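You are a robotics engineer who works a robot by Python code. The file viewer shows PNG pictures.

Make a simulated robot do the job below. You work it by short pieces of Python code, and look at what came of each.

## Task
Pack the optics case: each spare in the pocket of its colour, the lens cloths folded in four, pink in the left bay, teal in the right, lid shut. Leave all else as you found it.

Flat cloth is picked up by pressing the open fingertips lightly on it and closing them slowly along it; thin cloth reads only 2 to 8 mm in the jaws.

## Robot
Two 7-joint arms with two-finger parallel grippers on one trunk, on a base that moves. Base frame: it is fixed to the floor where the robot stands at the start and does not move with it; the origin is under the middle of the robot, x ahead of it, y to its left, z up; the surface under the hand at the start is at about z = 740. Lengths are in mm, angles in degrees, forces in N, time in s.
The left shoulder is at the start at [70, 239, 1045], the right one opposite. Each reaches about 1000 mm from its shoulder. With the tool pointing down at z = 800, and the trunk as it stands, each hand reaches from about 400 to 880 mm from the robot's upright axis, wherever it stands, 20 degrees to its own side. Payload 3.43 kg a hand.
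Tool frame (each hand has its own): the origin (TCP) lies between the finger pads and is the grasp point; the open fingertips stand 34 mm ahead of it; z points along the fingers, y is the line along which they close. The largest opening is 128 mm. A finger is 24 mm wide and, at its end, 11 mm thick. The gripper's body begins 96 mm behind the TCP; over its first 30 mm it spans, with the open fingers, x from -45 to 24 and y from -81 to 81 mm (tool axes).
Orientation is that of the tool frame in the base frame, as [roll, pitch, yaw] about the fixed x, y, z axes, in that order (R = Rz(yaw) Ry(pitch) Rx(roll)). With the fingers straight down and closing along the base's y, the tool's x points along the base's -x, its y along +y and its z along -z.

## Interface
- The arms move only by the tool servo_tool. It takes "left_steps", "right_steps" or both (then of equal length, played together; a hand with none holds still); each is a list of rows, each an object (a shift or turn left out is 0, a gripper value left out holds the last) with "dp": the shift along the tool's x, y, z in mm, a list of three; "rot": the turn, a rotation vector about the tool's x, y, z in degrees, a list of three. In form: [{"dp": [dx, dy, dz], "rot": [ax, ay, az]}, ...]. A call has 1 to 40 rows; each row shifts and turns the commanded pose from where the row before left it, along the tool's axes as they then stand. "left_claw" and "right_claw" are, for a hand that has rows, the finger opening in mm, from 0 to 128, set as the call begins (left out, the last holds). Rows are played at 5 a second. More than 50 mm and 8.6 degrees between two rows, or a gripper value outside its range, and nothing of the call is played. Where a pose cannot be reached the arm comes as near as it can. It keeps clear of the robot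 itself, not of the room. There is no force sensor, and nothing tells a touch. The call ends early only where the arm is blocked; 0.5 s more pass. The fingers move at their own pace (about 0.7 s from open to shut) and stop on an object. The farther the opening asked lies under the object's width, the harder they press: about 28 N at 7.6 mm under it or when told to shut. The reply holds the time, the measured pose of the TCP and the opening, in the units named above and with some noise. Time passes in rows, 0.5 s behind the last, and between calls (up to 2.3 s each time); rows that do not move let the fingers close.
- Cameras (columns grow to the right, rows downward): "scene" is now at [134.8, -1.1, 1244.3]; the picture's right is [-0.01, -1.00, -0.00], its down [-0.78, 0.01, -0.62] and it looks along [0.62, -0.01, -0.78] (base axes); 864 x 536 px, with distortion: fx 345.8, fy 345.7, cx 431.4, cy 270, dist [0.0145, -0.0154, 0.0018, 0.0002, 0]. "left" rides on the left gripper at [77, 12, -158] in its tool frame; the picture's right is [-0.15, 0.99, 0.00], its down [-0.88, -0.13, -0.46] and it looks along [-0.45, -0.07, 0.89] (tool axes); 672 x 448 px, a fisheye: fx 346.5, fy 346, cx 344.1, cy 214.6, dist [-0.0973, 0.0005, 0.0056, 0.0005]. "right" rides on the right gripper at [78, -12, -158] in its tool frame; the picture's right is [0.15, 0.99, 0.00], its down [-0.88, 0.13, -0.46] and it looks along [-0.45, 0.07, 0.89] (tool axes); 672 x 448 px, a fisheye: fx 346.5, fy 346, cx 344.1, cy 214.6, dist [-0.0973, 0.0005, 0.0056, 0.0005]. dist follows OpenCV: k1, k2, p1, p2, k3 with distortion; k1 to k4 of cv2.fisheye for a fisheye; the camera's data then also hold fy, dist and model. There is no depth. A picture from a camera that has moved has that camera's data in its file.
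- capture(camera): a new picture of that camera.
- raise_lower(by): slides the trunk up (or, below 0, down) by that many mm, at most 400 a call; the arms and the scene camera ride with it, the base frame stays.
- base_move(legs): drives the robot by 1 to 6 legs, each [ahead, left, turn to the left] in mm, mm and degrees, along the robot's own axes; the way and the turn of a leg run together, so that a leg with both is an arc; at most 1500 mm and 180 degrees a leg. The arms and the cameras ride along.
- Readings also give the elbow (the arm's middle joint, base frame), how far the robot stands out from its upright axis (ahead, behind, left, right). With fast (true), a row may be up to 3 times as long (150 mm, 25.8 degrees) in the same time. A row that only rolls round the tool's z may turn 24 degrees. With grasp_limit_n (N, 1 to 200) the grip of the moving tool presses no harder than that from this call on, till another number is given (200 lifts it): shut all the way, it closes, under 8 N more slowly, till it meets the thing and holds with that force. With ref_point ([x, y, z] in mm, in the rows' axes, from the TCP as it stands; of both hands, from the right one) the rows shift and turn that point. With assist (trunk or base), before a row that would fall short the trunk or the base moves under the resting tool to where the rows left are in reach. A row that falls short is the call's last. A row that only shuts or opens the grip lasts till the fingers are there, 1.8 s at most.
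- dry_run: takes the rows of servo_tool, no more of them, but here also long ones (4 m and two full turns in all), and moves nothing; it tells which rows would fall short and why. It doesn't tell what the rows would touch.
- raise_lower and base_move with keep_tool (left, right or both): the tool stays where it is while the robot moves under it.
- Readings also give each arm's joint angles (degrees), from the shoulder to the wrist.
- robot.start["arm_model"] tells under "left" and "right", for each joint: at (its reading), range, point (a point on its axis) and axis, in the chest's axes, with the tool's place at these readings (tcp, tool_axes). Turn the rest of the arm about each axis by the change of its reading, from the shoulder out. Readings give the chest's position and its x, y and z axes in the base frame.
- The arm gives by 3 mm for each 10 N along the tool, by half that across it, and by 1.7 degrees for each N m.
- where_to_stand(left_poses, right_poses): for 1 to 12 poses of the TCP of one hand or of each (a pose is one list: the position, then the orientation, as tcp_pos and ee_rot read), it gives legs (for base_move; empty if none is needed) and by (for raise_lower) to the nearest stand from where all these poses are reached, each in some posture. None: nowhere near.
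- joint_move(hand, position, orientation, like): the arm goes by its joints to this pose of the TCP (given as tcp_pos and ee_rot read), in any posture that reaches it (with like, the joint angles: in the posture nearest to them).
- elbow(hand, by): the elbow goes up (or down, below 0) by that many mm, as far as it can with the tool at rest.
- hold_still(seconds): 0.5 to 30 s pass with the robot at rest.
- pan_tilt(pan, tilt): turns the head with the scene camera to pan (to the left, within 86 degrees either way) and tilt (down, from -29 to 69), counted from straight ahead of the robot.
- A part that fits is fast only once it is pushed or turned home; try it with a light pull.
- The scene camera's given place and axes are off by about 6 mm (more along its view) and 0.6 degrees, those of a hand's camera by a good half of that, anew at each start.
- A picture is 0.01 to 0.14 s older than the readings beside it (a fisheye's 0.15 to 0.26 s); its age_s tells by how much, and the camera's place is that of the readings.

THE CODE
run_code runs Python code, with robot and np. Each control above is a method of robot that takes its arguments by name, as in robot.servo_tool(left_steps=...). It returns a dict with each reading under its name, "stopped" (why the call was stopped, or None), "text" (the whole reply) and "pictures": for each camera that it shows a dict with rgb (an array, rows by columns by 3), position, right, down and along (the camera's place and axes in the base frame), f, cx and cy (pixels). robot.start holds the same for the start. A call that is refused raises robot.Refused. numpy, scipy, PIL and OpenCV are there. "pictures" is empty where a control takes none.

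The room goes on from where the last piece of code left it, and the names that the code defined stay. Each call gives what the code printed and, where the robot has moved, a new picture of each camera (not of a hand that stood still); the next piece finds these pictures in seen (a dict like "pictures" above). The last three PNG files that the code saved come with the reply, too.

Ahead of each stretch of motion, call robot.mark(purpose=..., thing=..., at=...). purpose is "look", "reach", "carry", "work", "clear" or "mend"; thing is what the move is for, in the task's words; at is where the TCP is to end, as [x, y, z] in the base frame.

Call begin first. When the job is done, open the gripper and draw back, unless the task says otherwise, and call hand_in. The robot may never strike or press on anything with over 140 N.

Request:
begin()

```text
The code runs in /workdir/runs/start0.
time: 0.0
left_tcp_pos: [555.5, 201.6, 1040.1]
left_ee_rot: [180.0, 0.0, 180.0]
left_opening: 128.2
left_joint angles: [101.3, 37.3, -68.4, 102.4, 106.2, -115.2, 70.5]
left_elbow: [417.4, 474.0, 1127.4]
right_tcp_pos: [550.4, -243.7, 1041.9]
right_ee_rot: [179.9, -0.1, 180.0]
right_opening: 128.2
right_joint angles: [102.3, 42.5, -69.6, 103.4, -73.3, 115.2, -113.7]
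right_elbow: [397.9, -506.2, 1127.7]
trunk travel left (down, up): [-525.0, 415.0]
robot x, y, heading: [-2.7, -1.3, -0.3]
stands out: [606.0, 299.0, 556.0, 588.0]
chest position: [5.4, -0.3, 1045.9]
chest axes: [[1.0, 0.0, -0.0043], [0.0, 1.0, 0.0002], [0.0043, -0.0002, 1.0]]
head pan, tilt: [-0.7, 51.2]
at 0 s; pictures: scene, right, left
```

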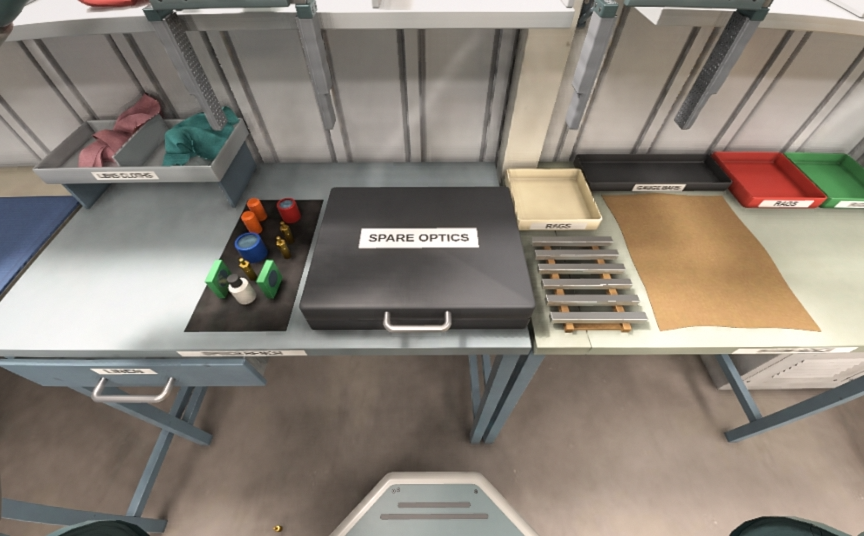

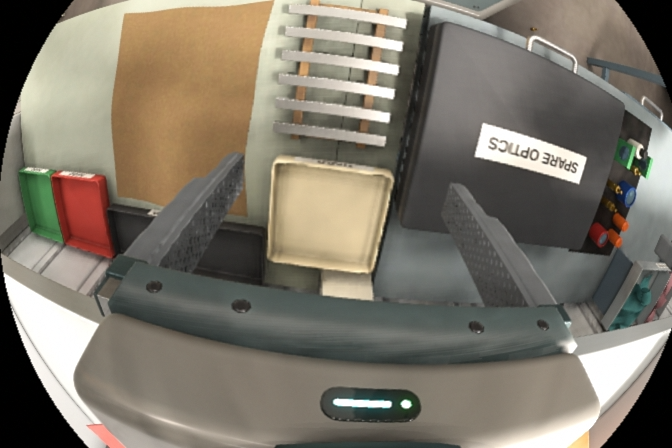

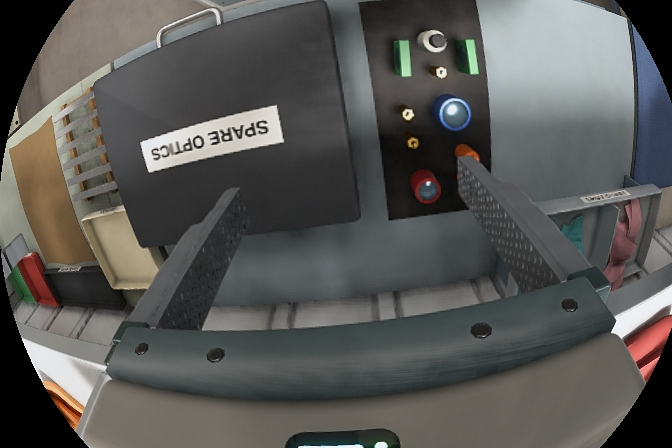

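```python
import numpy as np, cv2
from PIL import Image
print(robot.start.keys())
for k,v in robot.start.items():
    if k not in('pictures','text'): print(k, v)
for c,p in robot.start['pictures'].items():
    print(c,{k:v for k,v in p.items() if k!='rgb'})
def save(img,name,box=None,s=1):
    if box: img=img[box[1]:box[3],box[0]:box[2]]
    img=cv2.resize(img,None,fx=s,fy=s,interpolation=cv2.INTER_CUBIC)
    Image.fromarray(img).save(name)
P0=robot.start['pictures']
save(P0['scene']['rgb'],'a.png',(0,70,340,360),4)
save(P0['scene']['rgb'],'b.png',(270,160,600,400),4)
save(P0['left']['rgb'],'c.png',(336,0,672,330),4)
```

```text
dict_keys(['stopped', 'text', 'time', 'left_tcp_pos', 'left_ee_rot', 'left_opening', 'left_joint angles', 'left_elbow', 'right_tcp_pos', 'right_ee_rot', 'right_opening', 'right_joint angles', 'right_elbow', 'trunk travel left (down, up)', 'robot x, y, heading', 'stands out', 'chest position', 'chest axes', 'head pan, tilt', 'pictures', 'arm_model'])
stopped None
time 0.0
left_tcp_pos [555.5, 201.6, 1040.1]
left_ee_rot [180.0, 0.0, 180.0]
left_opening 128.2
left_joint angles [101.3, 37.3, -68.4, 102.4, 106.2, -115.2, 70.5]
left_elbow [417.4, 474.0, 1127.4]
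right_tcp_pos [550.4, -243.7, 1041.9]
right_ee_rot [179.9, -0.1, 180.0]
right_opening 128.2
right_joint angles [102.3, 42.5, -69.6, 103.4, -73.3, 115.2, -113.7]
right_elbow [397.9, -506.2, 1127.7]
trunk travel left (down, up) [-525.0, 415.0]
robot x, y, heading [-2.7, -1.3, -0.3]
stands out [606.0, 299.0, 556.0, 588.0]
chest position [5.4, -0.3, 1045.9]
chest axes [[1.0, 0.0, -0.0043], [0.0, 1.0, 0.0002], [0.0043, -0.0002, 1.0]]
head pan, tilt [-0.7, 51.2]
arm_model {'left': {'at': [101.31, 37.28, -68.42, 102.42, 106.16, -115.18, 70.48], 'range': [[-66.0, 170.0], [-23.0, 147.0], [-147.0, 147.0], [2.0, 144.0], [-164.0, 164.0], [-115.0, 115.0], [-172.0, 172.0]], 'point': [[65.6, 163.5, 0.6], [65.6, 239.6, 0.6], [165.7, 317.5, 21.1], [415.1, 475.0, 84.3], [475.6, 397.2, 138.8], [544.1, 202.0, 236.8], [544.4, 202.0, 181.8]], 'axis': [[0.0, -1.0, 0.0002], [-0.2004, 0.0002, 0.9797], [-0.7796, -0.6057, -0.1593], [0.4046, -0.2928, -0.8663], [-0.2993, 0.8528, -0.428], [-0.9426, -0.3339, -0.0061], [-0.0067, 0.0006, 1.0]], 'slides': [False, False, False, False, False, False, False], 'tcp': [545.7, 201.9, 0.8], 'tool_axes': [[-1.0, 0.0002, -0.0067], [0.0002, 1.0, -0.0006], [0.0067, -0.0006, -1.0]]}, 'right': {'at': [102.31, 42.48, -69.58, 103.36, -73.29, 115.19, -113.73], 'range': [[-66.0, 170.0], [-23.0, 147.0], [-147.0, 147.0], [2.0, 144.0], [-164.0, 164.0], [-115.0, 115.0], [-172.0, 172.0]], 'point': [[65.6, -163.1, 0.7], [65.6, -239.3, 0.7], [158.1, -326.1, 21.3], [391.6, -506.0, 85.0], [457.5, -433.0, 139.8], [540.1, -243.3, 237.7], [540.5, -243.4, 182.7]], 'axis': [[0.0, -1.0, 0.0002], [0.2173, -0.0002, -0.9761], [0.7199, -0.6753, 0.1604], [-0.4336, -0.2572, 0.8636], [0.3609, 0.8286, 0.428], [-0.9155, 0.4023, -0.007], [0.0075, -0.0004, -1.0]], 'slides': [False, False, False, False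, False, False, False], 'tcp': [541.8, -243.4, 1.7], 'tool_axes': [[-1.0, -0.0002, -0.0075], [-0.0002, 1.0, -0.0004], [0.0075, -0.0004, -1.0]]}}
scene {'position': array([ 1.3480e+02, -1.1000e+00,  1.2443e+03]), 'right': array([-1.180e-02, -9.999e-01, -1.000e-04]), 'down': array([-0.7823,  0.0093, -0.6228]), 'along': array([ 0.6228, -0.0072, -0.7824]), 'f': 345.8, 'cx': 431.4, 'cy': 270.0, 'fy': 345.7, 'dist': array([ 0.0145, -0.0154,  0.0018,  0.0002,  0.    ]), 'model': 'radial', 'age_s': 0.041}
right {'position': array([ 473.5, -254. , 1199.5]), 'right': array([-1.469e-01,  9.892e-01,  5.000e-04]), 'down': array([0.8807, 0.1305, 0.4554]), 'along': array([ 0.4504,  0.0673, -0.8903]), 'f': 346.5, 'cx': 344.1, 'cy': 214.6, 'fy': 346.0, 'dist': array([-0.0973,  0.0005,  0.0056,  0.0005]), 'model': 'fisheye', 'age_s': 0.226}
left {'position': array([ 477.4,  213.2, 1199.3]), 'right': array([1.468e-01, 9.892e-01, 6.000e-04]), 'down': array([ 0.8813, -0.1311,  0.454 ]), 'along': array([ 0.4491, -0.0661, -0.891 ]), 'f': 346.5, 'cx': 344.1, 'cy': 214.6, 'fy': 346.0, 'dist': array([-0.0973,  0.0005,  0.0056,  0.0005]), 'model': 'fisheye', 'age_s': 0.186}
at 0 s; pictures: a.png, b.png, c.png
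```

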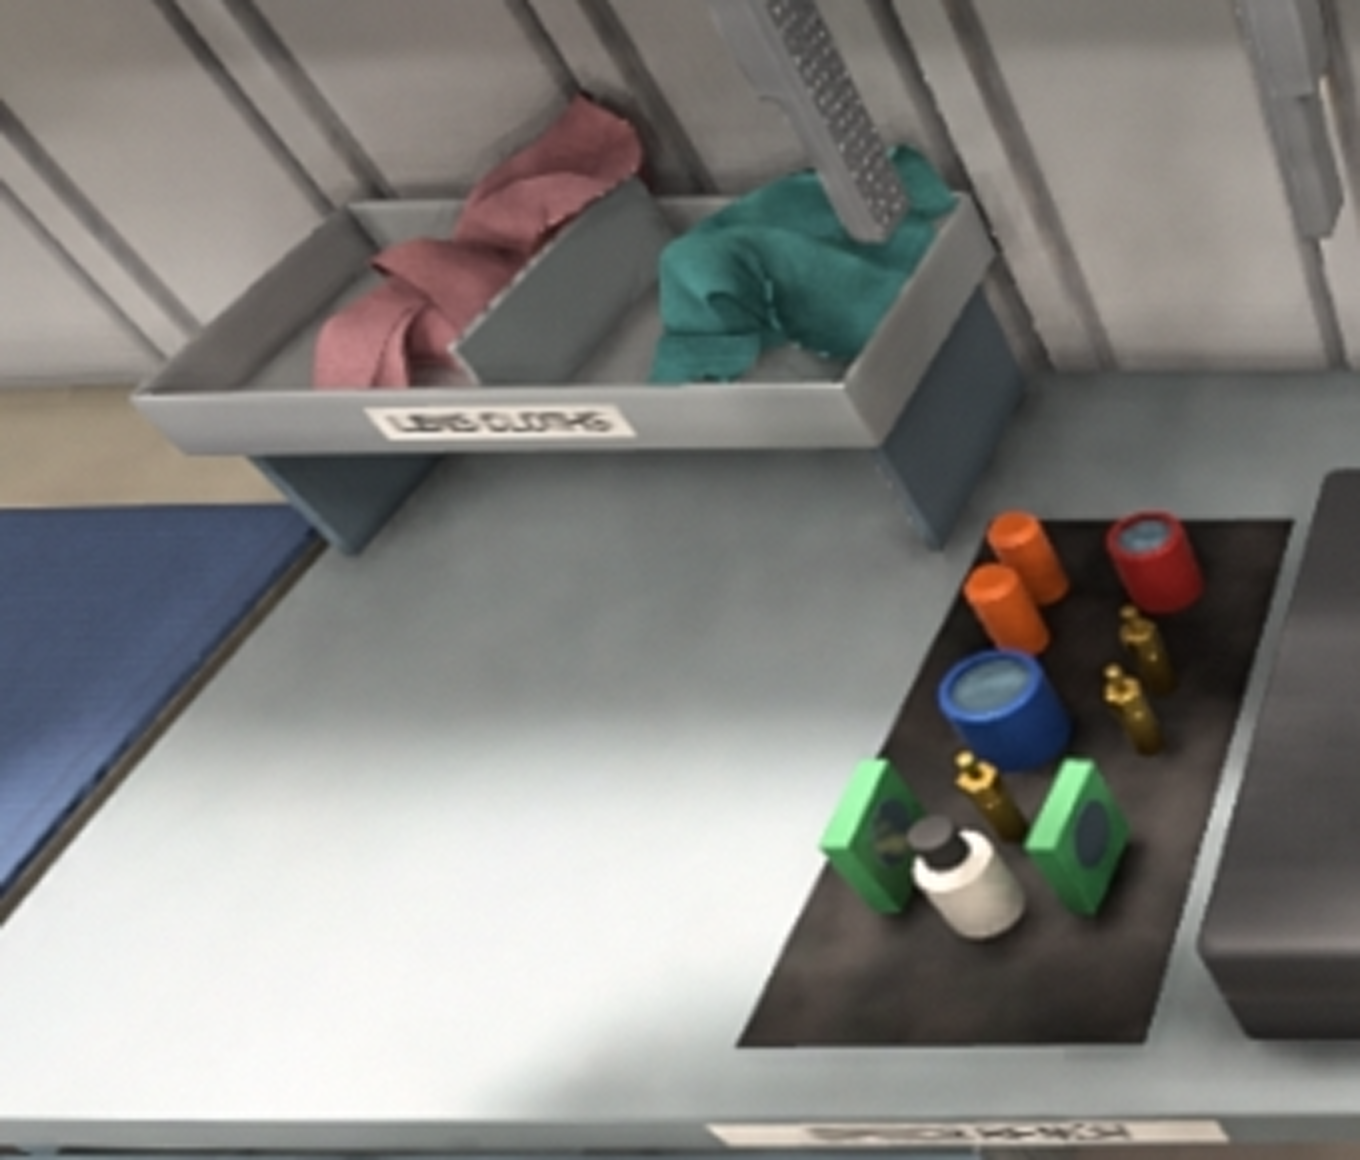

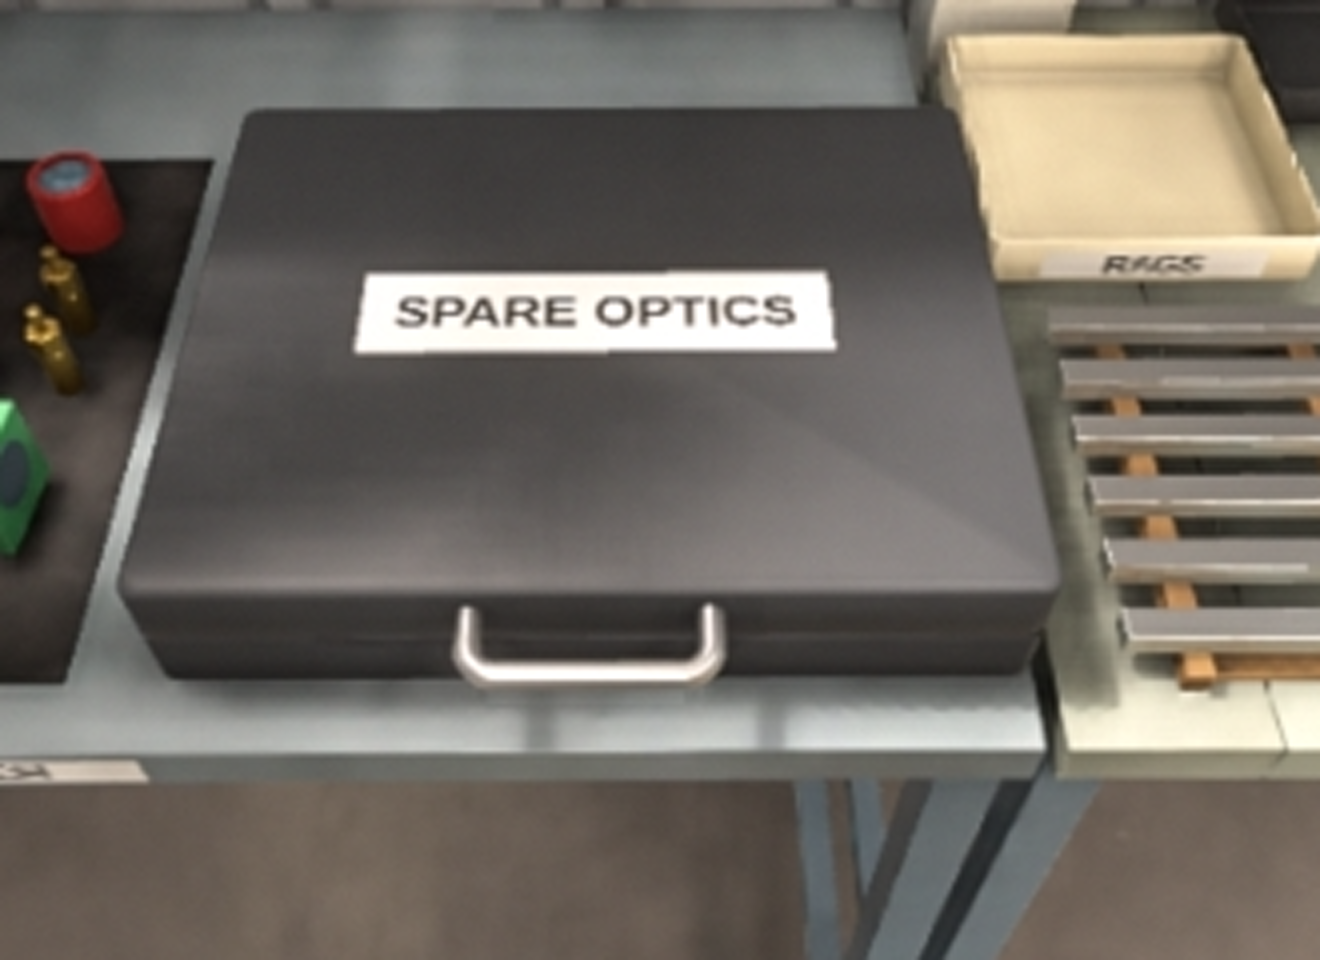

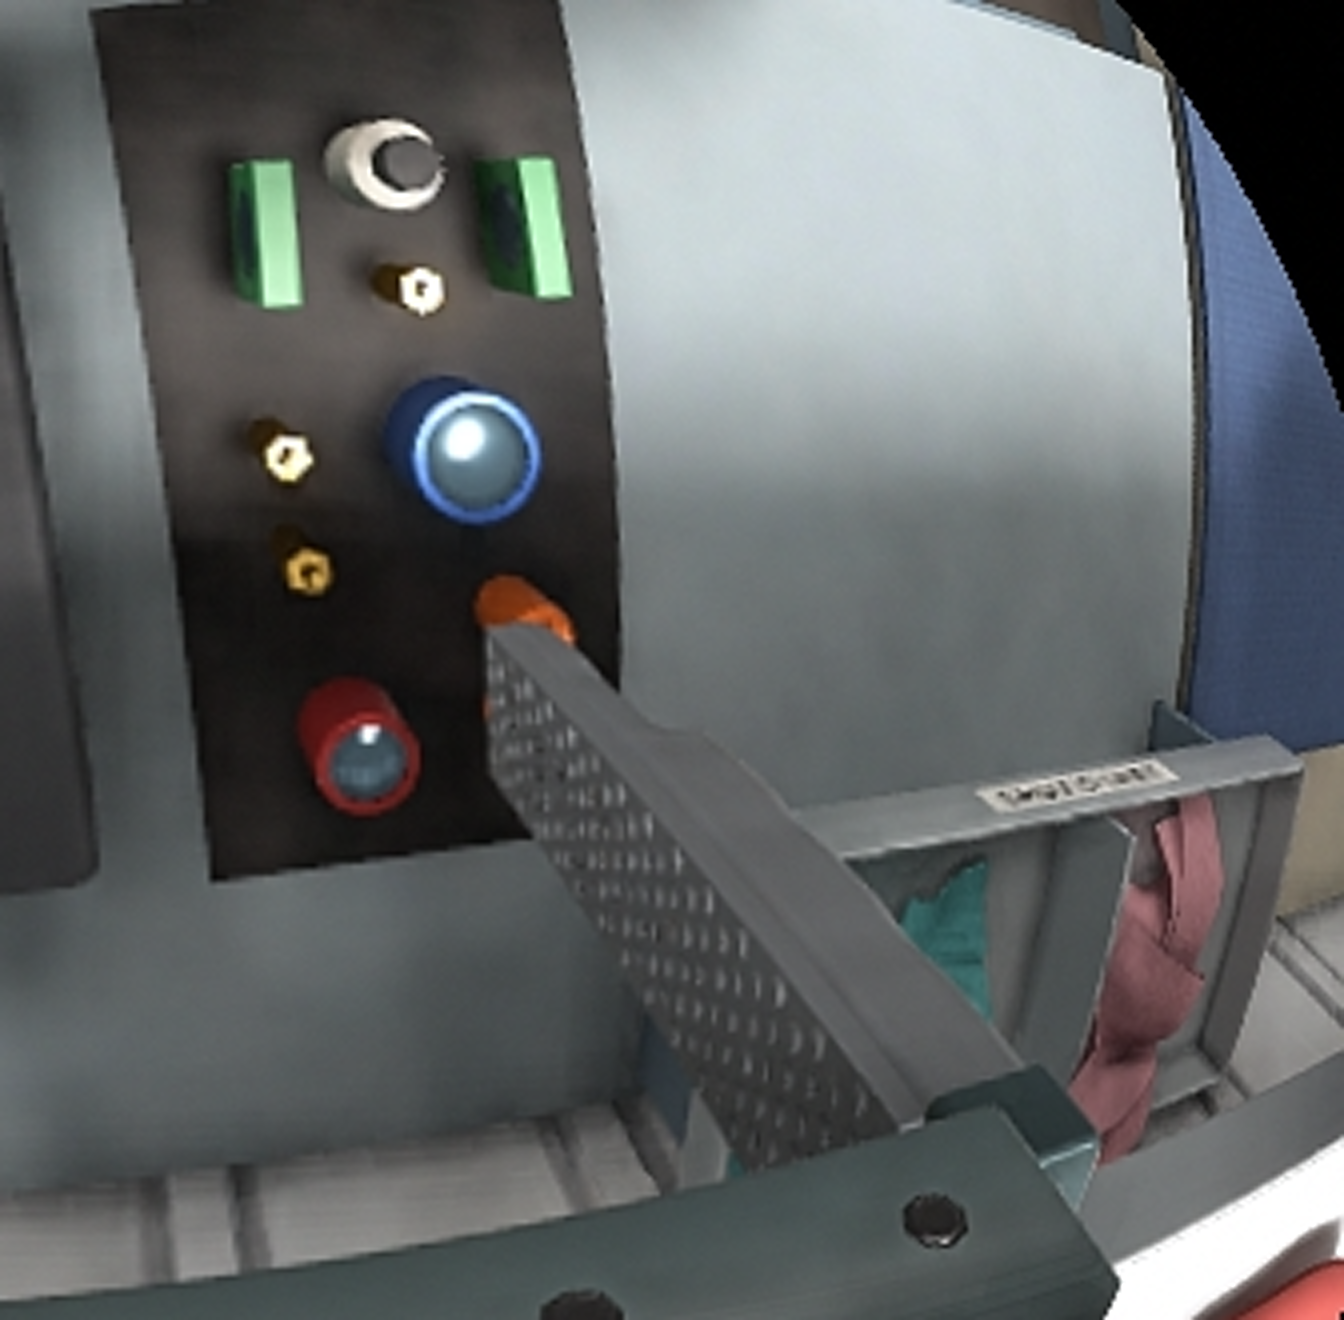

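```python
from scipy.spatial.transform import Rotation as Rot
def Kof(p): return np.array([[p['f'],0,p['cx']],[0,p['fy'],p['cy']],[0,0,1.]])
def Rof(p): return np.array([p['right'],p['down'],p['along']]).T
def ray(p,uv):
    uv=np.array(uv,float).reshape(-1,1,2)
    if p['model']=='fisheye': n=cv2.fisheye.undistortPoints(uv,Kof(p),np.array(p['dist'],float))
    else: n=cv2.undistortPoints(uv,Kof(p),np.array(p['dist'],float))
    n=n.reshape(-1,2); d=np.c_[n,np.ones(len(n))]@Rof(p).T
    d/=np.linalg.norm(d,axis=1)[:,None]
    return d
def onz(p,uv,z):
    d=ray(p,uv); o=np.array(p['position']); t=(z-o[2])/d[:,2]
    r=o+d*t[:,None]
    return r[0] if len(r)==1 else r
def proj(p,X):
    X=np.array(X,float).reshape(-1,3); c=(X-np.array(p['position']))@Rof(p)
    if p['model']=='fisheye':
        r=np.hypot(c[:,0],c[:,1]); th=np.arctan2(r,c[:,2]); k=p['dist']
        td=th*(1+k[0]*th**2+k[1]*th**4+k[2]*th**6+k[3]*th**8); s=td/np.maximum(r,1e-9)
        uv=np.c_[c[:,0]*s*p['f']+p['cx'],c[:,1]*s*p['fy']+p['cy']]
    else:
        uv=cv2.projectPoints(c,np.zeros(3),np.zeros(3),Kof(p),np.array(p['dist'],float))[0].reshape(-1,2)
    return uv[0] if len(uv)==1 else uv
def tri(*obs):
    A=np.zeros((3,3));b=np.zeros(3);L=[]
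    for p,uv in obs:
        d=ray(p,uv)[0];o=np.array(p['position']);M=np.eye(3)-np.outer(d,d);A+=M;b+=M@o;L.append((M,o))
    X=np.linalg.solve(A,b)
    return X.round(1),[round(float(np.linalg.norm(M@(X-o))),1) for M,o in L]
def ortho(p,z,xr,yr,s=2):
    # top view: up=+x, left=+y ; s px per mm
    xs=np.arange(xr[1],xr[0],-1/s); ys=np.arange(yr[1],yr[0],-1/s)
    X,Y=np.meshgrid(xs,ys,indexing='ij')
    uv=proj(p,np.c_[X.ravel(),Y.ravel(),np.full(X.size,z)]).reshape(len(xs),len(ys),2).astype(np.float32)
    return cv2.remap(p['rgb'],uv[...,0],uv[...,1],cv2.INTER_CUBIC)
def grid(img,xr,yr,s,step=50):
    img=img.copy()
    for x in range(int(np.ceil(xr[0]/step))*step,int(xr[1])+1,step):
        r=int((xr[1]-x)*s); ov=img.copy(); cv2.line(ov,(0,r),(img.shape[1],r),(255,255,0),1); img=cv2.addWeighted(ov,.35,img,.65,0); cv2.putText(img,str(x),(2,r-2),0,.45,(255,0,255),1)
    for y in range(int(np.ceil(yr[0]/step))*step,int(yr[1])+1,step):
        c=int((yr[1]-y)*s); ov=img.copy(); cv2.line(ov,(c,0),(c,img.shape[0]),(255,255,0),1); img=cv2.addWeighted(ov,.35,img,.65,0); cv2.putText(img,str(y),(c+2,12),0,.45,(255,0,255),1)
    return img
def osave(p,z,xr,yr,name,s=2,step=50):
    Image.fromarray(grid(ortho(p,z,xr,yr,s),xr,yr,s,step)).save(name)
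def zsave(img,name,box,s=4,step=20):
    c=cv2.resize(img[box[1]:box[3],box[0]:box[2]],None,fx=s,fy=s,interpolation=cv2.INTER_CUBIC)
    for u in range((box[0]//step+1)*step,box[2],step):
        x=int((u-box[0]+.5)*s); cv2.line(c,(x,0),(x,8),(255,0,255),1); cv2.putText(c,str(u),(x-12,20),0,.4,(255,0,255),1)
    for v in range((box[1]//step+1)*step,box[3],step):
        y=int((v-box[1]+.5)*s); cv2.line(c,(0,y),(8,y),(255,0,255),1); cv2.putText(c,str(v),(10,y+4),0,.4,(255,0,255),1)
    Image.fromarray(c).save(name)
S,Lc,Rc=P0['scene'],P0['left'],P0['right']
np.set_printoptions(suppress=True,precision=1,linewidth=150)
zsave(S['rgb'],'a.png',(230,470,330,536),10)
zsave(Lc['rgb'],'b.png',(70,0,400,260),4)
zsave(Rc['rgb'],'c.png',(380,0,672,290),4)
```

```text
at 0 s; pictures: a.png, b.png, c.png
```

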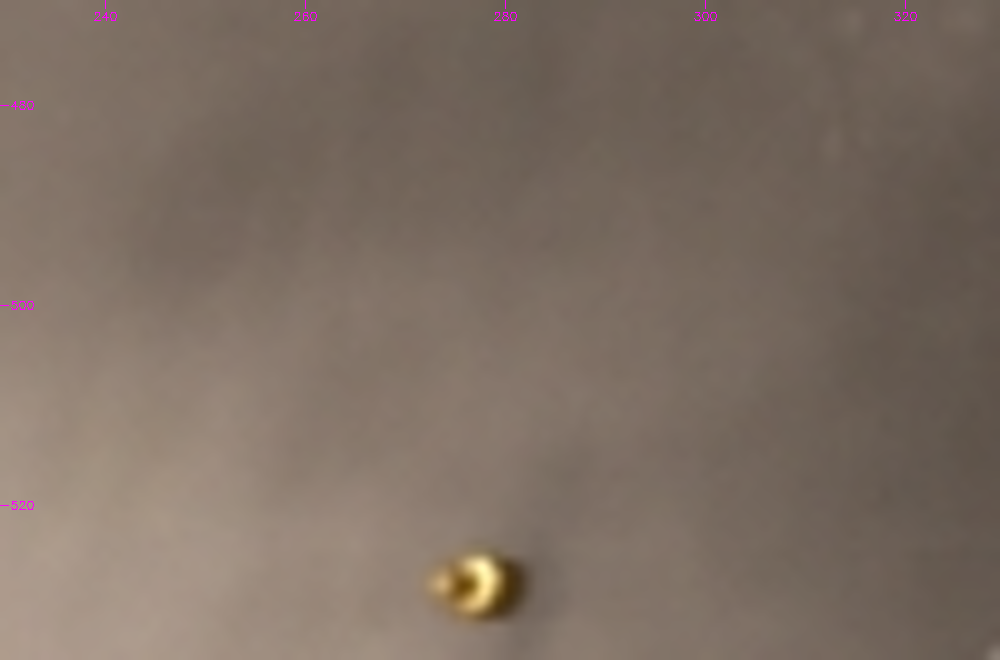

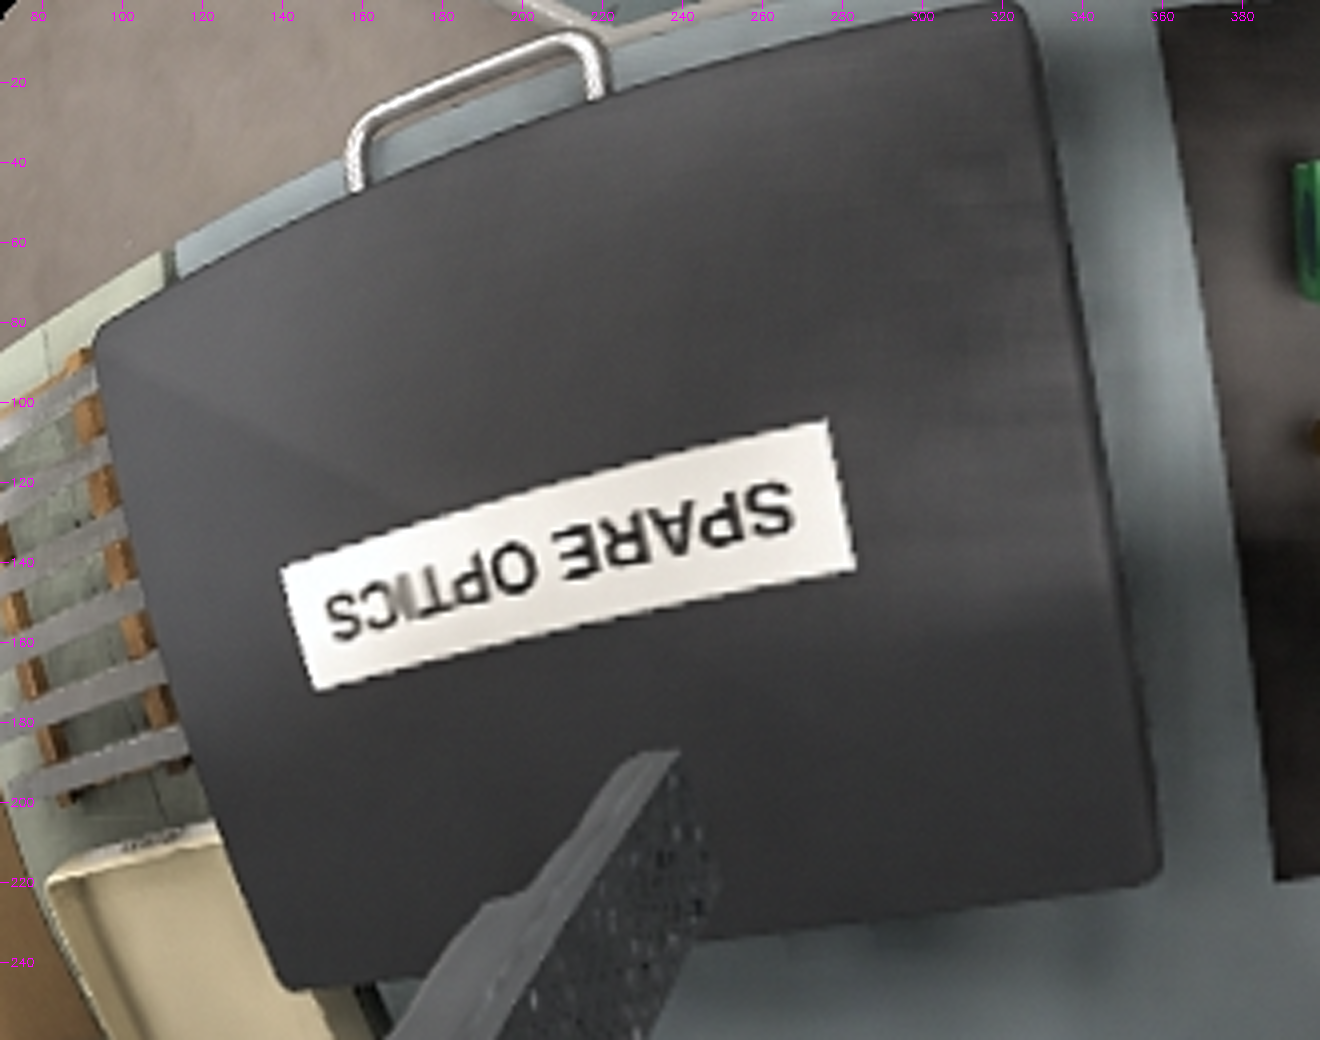

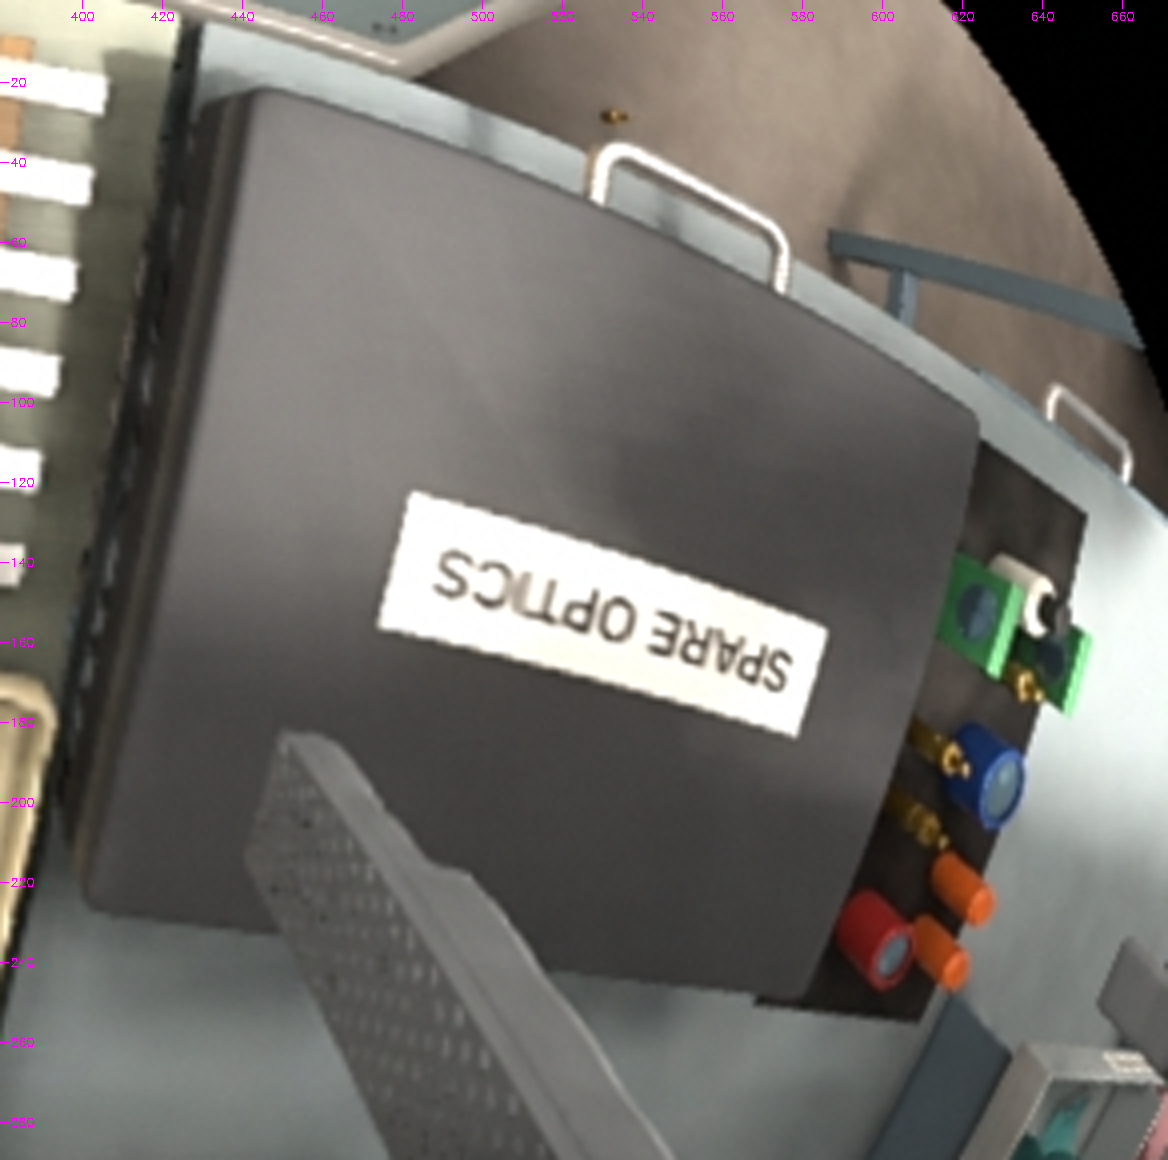

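```python
def z2(box,s,x,y): return (box[0]+x/s-.5, box[1]+y/s-.5)
bS=(270,160); bL=(70,0); bR=(380,0)
s_=lambda x,y:z2(bS,4,x,y); l_=lambda x,y:z2(bL,4,x,y); r_=lambda x,y:z2(bR,4,x,y)
print('label corners')
lab=[((366,272),(857,570),(797,738)),((828,270),(315,691),(376,627)),((836,351),(280,567),(412,490)),((355,353),(828,419),(829,630))]
for a,b,c in lab:
    print(tri((S,s_(*a)),(Lc,l_(*b)),(Rc,r_(*c))), tri((Lc,l_(*b)),(Rc,r_(*c))))
print('lid corners')
for a,b,c in [((247,108),(1162,882),(803,997)),((955,106),(285,993),(85,910)),((1062,590),(90,335),(255,86)),((116,592),(1028,-5),(982,415))]:
    print(tri((S,s_(*a)),(Lc,l_(*b)),(Rc,r_(*c))))
print('handle corners')
for a,b,c in [((470,668),(580,40),(778,232)),((712,668),(360,125),(608,150))]:
    print(tri((S,s_(*a)),(Lc,l_(*b)),(Rc,r_(*c))))
print('floor', tri((S,(277,527.5)),(Rc,r_(614,117))), onz(S,(279,527.5),0))
a_=lambda x,y:z2((0,70),4,x,y); c_=lambda x,y:z2((336,0),4,x,y)
print('mat')
print(tri((S,a_(1294,519)),(Lc,c_(211,882)),(Rc,r_(754,1005))))
print(tri((S,a_(1146,1043)),(Lc,c_(90,10))))
print(tri((S,a_(736,1047)),(Rc,r_(1087,514))))
osave(S,740,(350,950),(-300,900),'a.png',1.2)
```

```text
label corners
(array([569.2, 122.7, 812.1]), [7.3, 6.1, 3.8]) (array([568.3, 127.4, 805.2]), [1.2, 1.2])
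(array([568. , -79.3, 813.4]), [7.3, 5.9, 3.1]) (array([567.6, -75.8, 808. ]), [1.3, 1.3])
(array([521.5, -78.8, 813.3]), [6.4, 5.3, 2.4]) (array([520.9, -75.4, 808.9]), [0.9, 0.9])
(array([523.2, 122.6, 810.9]), [7.1, 6.2, 2.8]) (array([521.8, 127.4, 804.6]), [0.5, 0.5])
lid corners
(array([683.6, 195.8, 810.8]), [9.4, 7.5, 6.9])
(array([ 682.1, -151.1,  812.1]), [8.4, 6.2, 5.4])
(array([ 407.1, -151.5,  810.9]), [5.1, 3.5, 2.3])
(array([407.1, 197.4, 808.5]), [7.8, 7.9, 3.2])
handle corners
(array([381.7,  64. , 797.2]), [5.0, 5.0, 1.5])
(array([381.6, -21. , 797.5]), [6.9, 6.5, 1.7])
floor (array([179.1, 419.6,  55.7]), [4.5, 4.5]) [183.9 437.7   0. ]
mat
(array([726. , 236. , 743.7]), [9.3, 7.5, 6.7])
(array([407.2, 236.6, 746.4]), [6.8, 6.8])
(array([406.9, 389.8, 748.8]), [2.8, 2.8])
at 0 s; pictures: a.png
```

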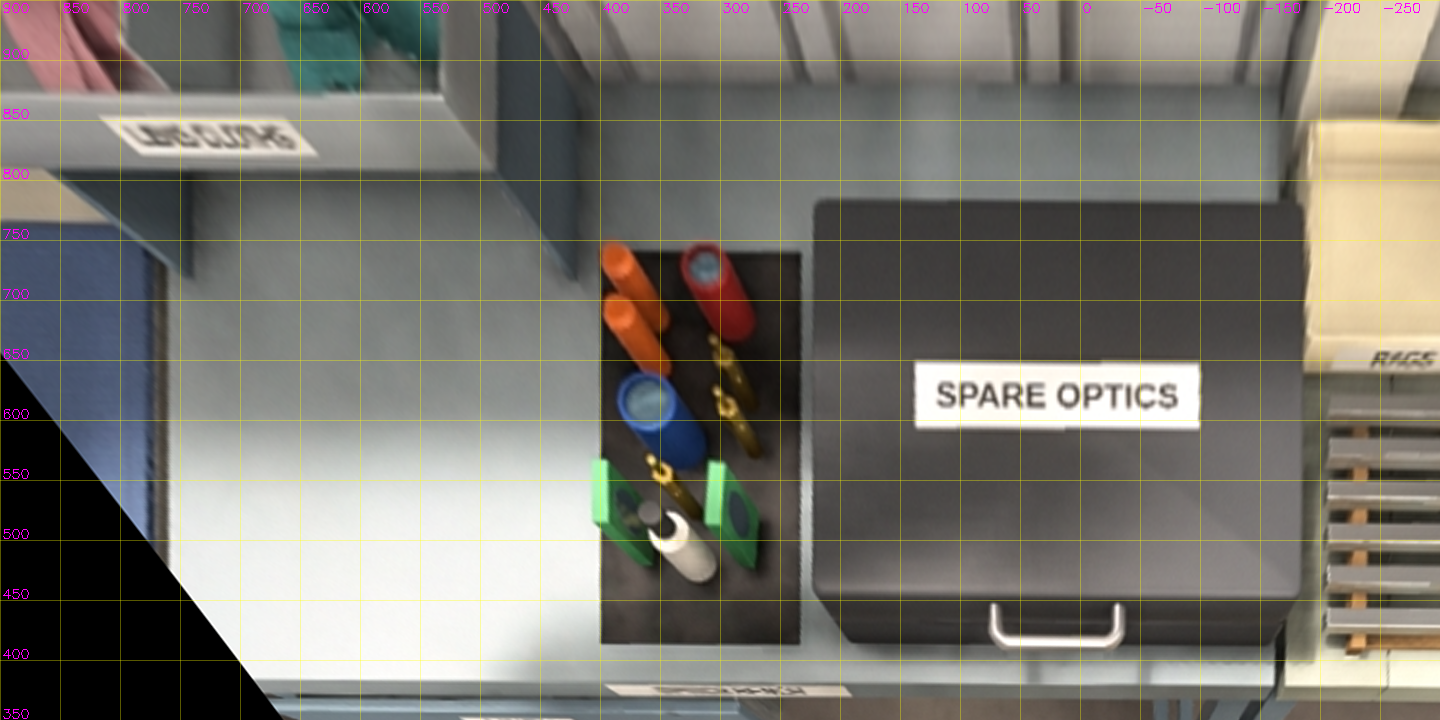

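```python
zsave(S['rgb'],'a.png',(0,0,450,130),3)
zsave(Lc['rgb'],'b.png',(400,160,672,448),4)
zsave(Rc['rgb'],'c.png',(440,200,672,448),4)
```

```text
at 0 s; pictures: a.png, b.png, c.png
```

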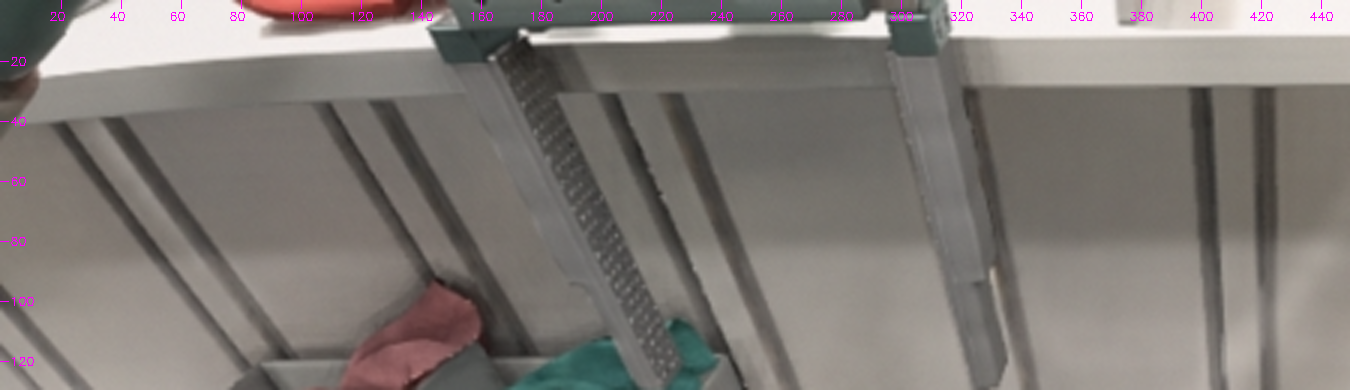

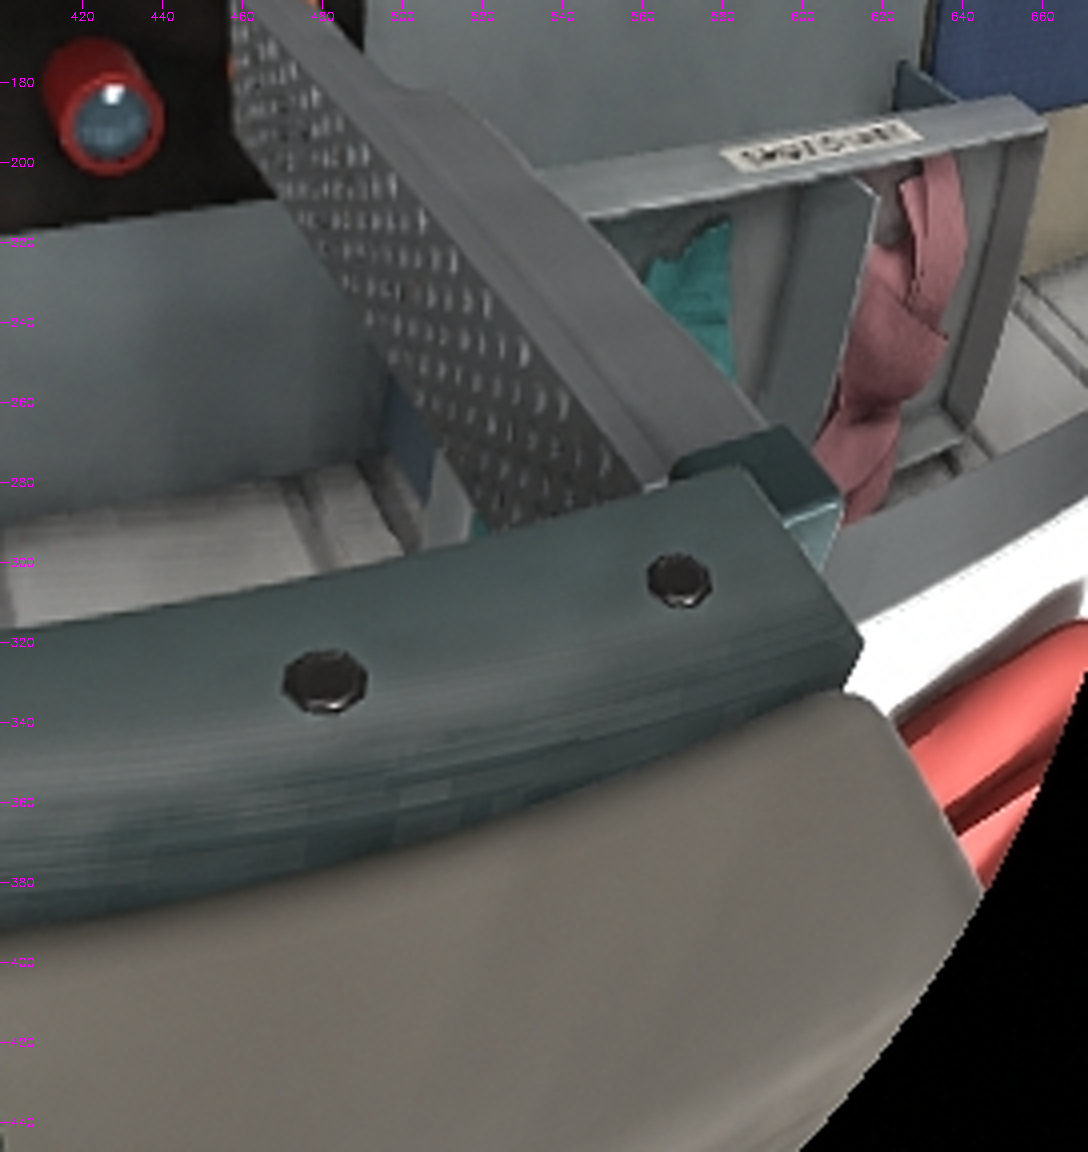

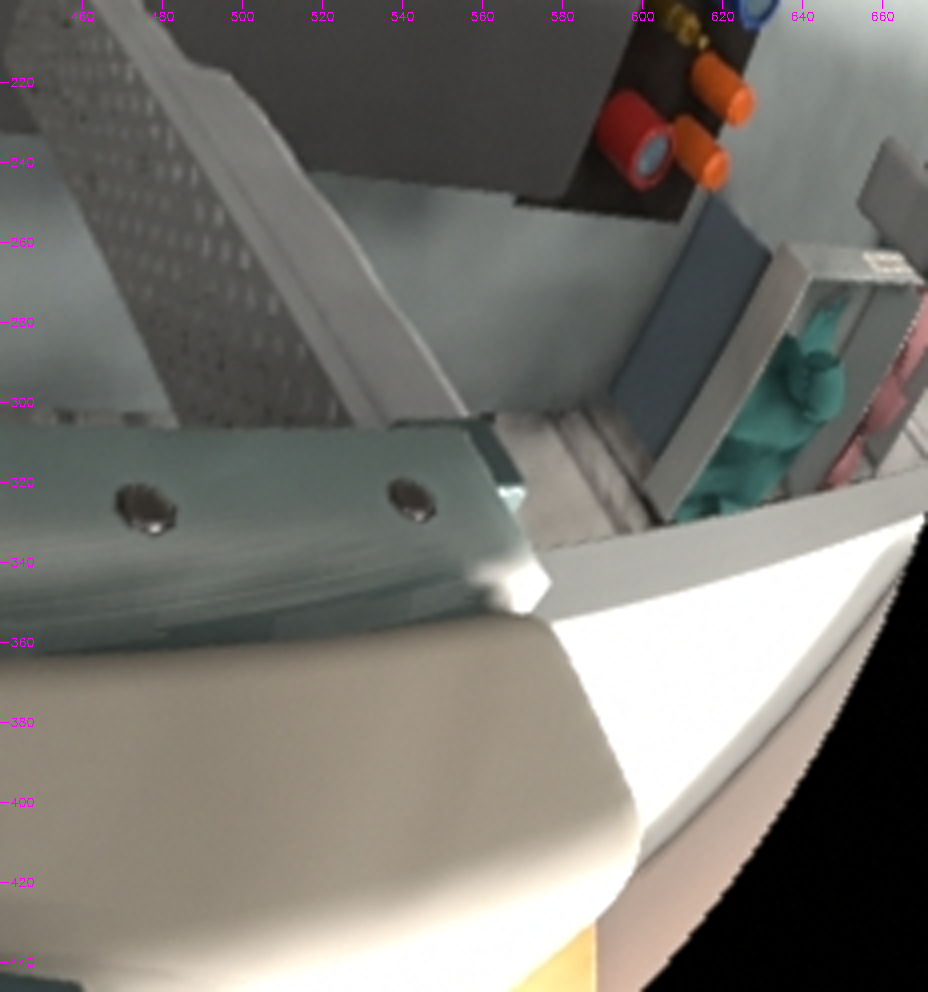

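```python
def line_y(obs):
    # line parallel to y : intersect rays in the x-z plane
    A=[];b=[]
    for p,uv in obs:
        d=ray(p,uv)[0];o=p['position'];n=np.array([d[2],-d[0]]);n/=np.linalg.norm(n);A.append(n);b.append(n@[o[0],o[2]])
    A=np.array(A);b=np.array(b);x=np.linalg.lstsq(A,b,rcond=None)[0];return x,(A@x-b)
l2=lambda x,y:z2((400,160),4,x,y); r2=lambda x,y:z2((440,200),4,x,y); s2=lambda x,y:z2((0,0),3,x,y)
print('shelf top edge',line_y([(S,s2(1100,37)),(S,s2(700,39)),(Lc,l2(900,600)),(Lc,l2(1080,497)),(Rc,r2(600,616)),(Rc,r2(900,520))]))
print('shelf low edge',line_y([(S,s2(1100,86)),(S,s2(700,91)),(Lc,l2(850,527)),(Lc,l2(1080,415)),(Rc,r2(600,540)),(Rc,r2(900,480))]))
print('tray front top L',tri((S,a_(135,398)),(Lc,l2(1047,128))))
print('tray front bot L',tri((S,a_(185,455)),(Lc,l2(1010,96))))
print('tray front top R',tri((S,a_(845,387)),(Rc,r2(808,280))))
print('tray front bot R',tri((S,a_(878,447)),(Rc,r2(783,243))))
print('tray back top L',tri((S,a_(347,203)),(Lc,l2(968,440))))
print('tray back top R',tri((S,a_(968,193)),(Rc,r2(668,522))))
print('divider front top',tri((S,a_(452,350)),(Lc,l2(878,200))))
print('leg L',tri((S,a_(352,555)),(Lc,l2(903,60))))
print('leg R',tri((S,a_(935,548)),(Rc,r2(714,194))))
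print('pink corner',tri((S,a_(372,262)),(Lc,l2(948,338))))
print('bench back',line_y([(S,a_(1200,372)),(Lc,l2(100,505)),(Rc,r2(520,412))]))
```

```text
shelf top edge (array([ 568.5, 1131.6]), array([-0.8, -0.3,  4.2,  4.2, -3.2, -4.2]))
shelf low edge (array([ 574.1, 1114.6]), array([-0.1, -0.5,  3.6,  3.7, -4.2, -2.6]))
tray front top L (array([672.7, 719. , 879.6]), [6.0, 6.0])
tray front bot L (array([672.6, 722.8, 847.3]), [6.3, 6.3])
tray front top R (array([684. , 396.3, 861.5]), [4.5, 4.5])
tray front bot R (array([679.8, 394.1, 831.6]), [4.1, 4.1])
tray back top L (array([823. , 705.1, 890.3]), [7.5, 7.5])
tray back top R (array([844.7, 389.6, 867.8]), [5.9, 5.9])
divider front top (array([679.3, 564.2, 894.5]), [6.8, 6.8])
leg L (array([686.7, 710. , 771.4]), [7.9, 7.9])
leg R (array([695. , 405.9, 755.4]), [4.5, 4.5])
pink corner (array([749.2, 640.1, 898.4]), [6.8, 6.8])
bench back (array([837.1, 769.6]), array([-0.1,  4. , -3.9]))
at 0 s; pictures: none, as the robot has not moved
```

```python
def Rm(rpy): return Rot.from_euler('xyz',rpy,degrees=True).as_matrix()
st=robot.start
def tips(r,h):
    R=Rm(r[h+'_ee_rot']);p=np.array(r[h+'_tcp_pos']);o=r[h+'_opening']/2
    pts=[[sx*12,sy*(o+t),34] for sy in(-1,1) for t in (0,11) for sx in(-1,1)]
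    return p+np.array(pts)@R.T
def draw(p,X,box,s,name=None,col=(0,255,0)):
    c=cv2.resize(p['rgb'][box[1]:box[3],box[0]:box[2]],None,fx=s,fy=s,interpolation=cv2.INTER_CUBIC)
    for u,v in np.array(proj(p,X)).reshape(-1,2):
        cv2.circle(c,(int((u-box[0]+.5)*s),int((v-box[1]+.5)*s)),3,col,-1)
    if name: Image.fromarray(c).save(name)
    return c
T=np.r_[tips(st,'left'),tips(st,'right')]
Image.fromarray(np.vstack([draw(S,T,(180,80,360,150),7),draw(S,T,(540,80,720,150),7)])).save('a.png')
Image.fromarray(np.hstack([draw(Lc,tips(st,'left'),(190,150,280,260),7),draw(Lc,tips(st,'left'),(430,130,520,240),7)])).save('b.png')
Image.fromarray(np.hstack([draw(Rc,tips(st,'right'),(190,130,280,240),7),draw(Rc,tips(st,'right'),(420,150,510,260),7)])).save('c.png')
```

```text
at 0 s; pictures: a.png, b.png, c.png
```

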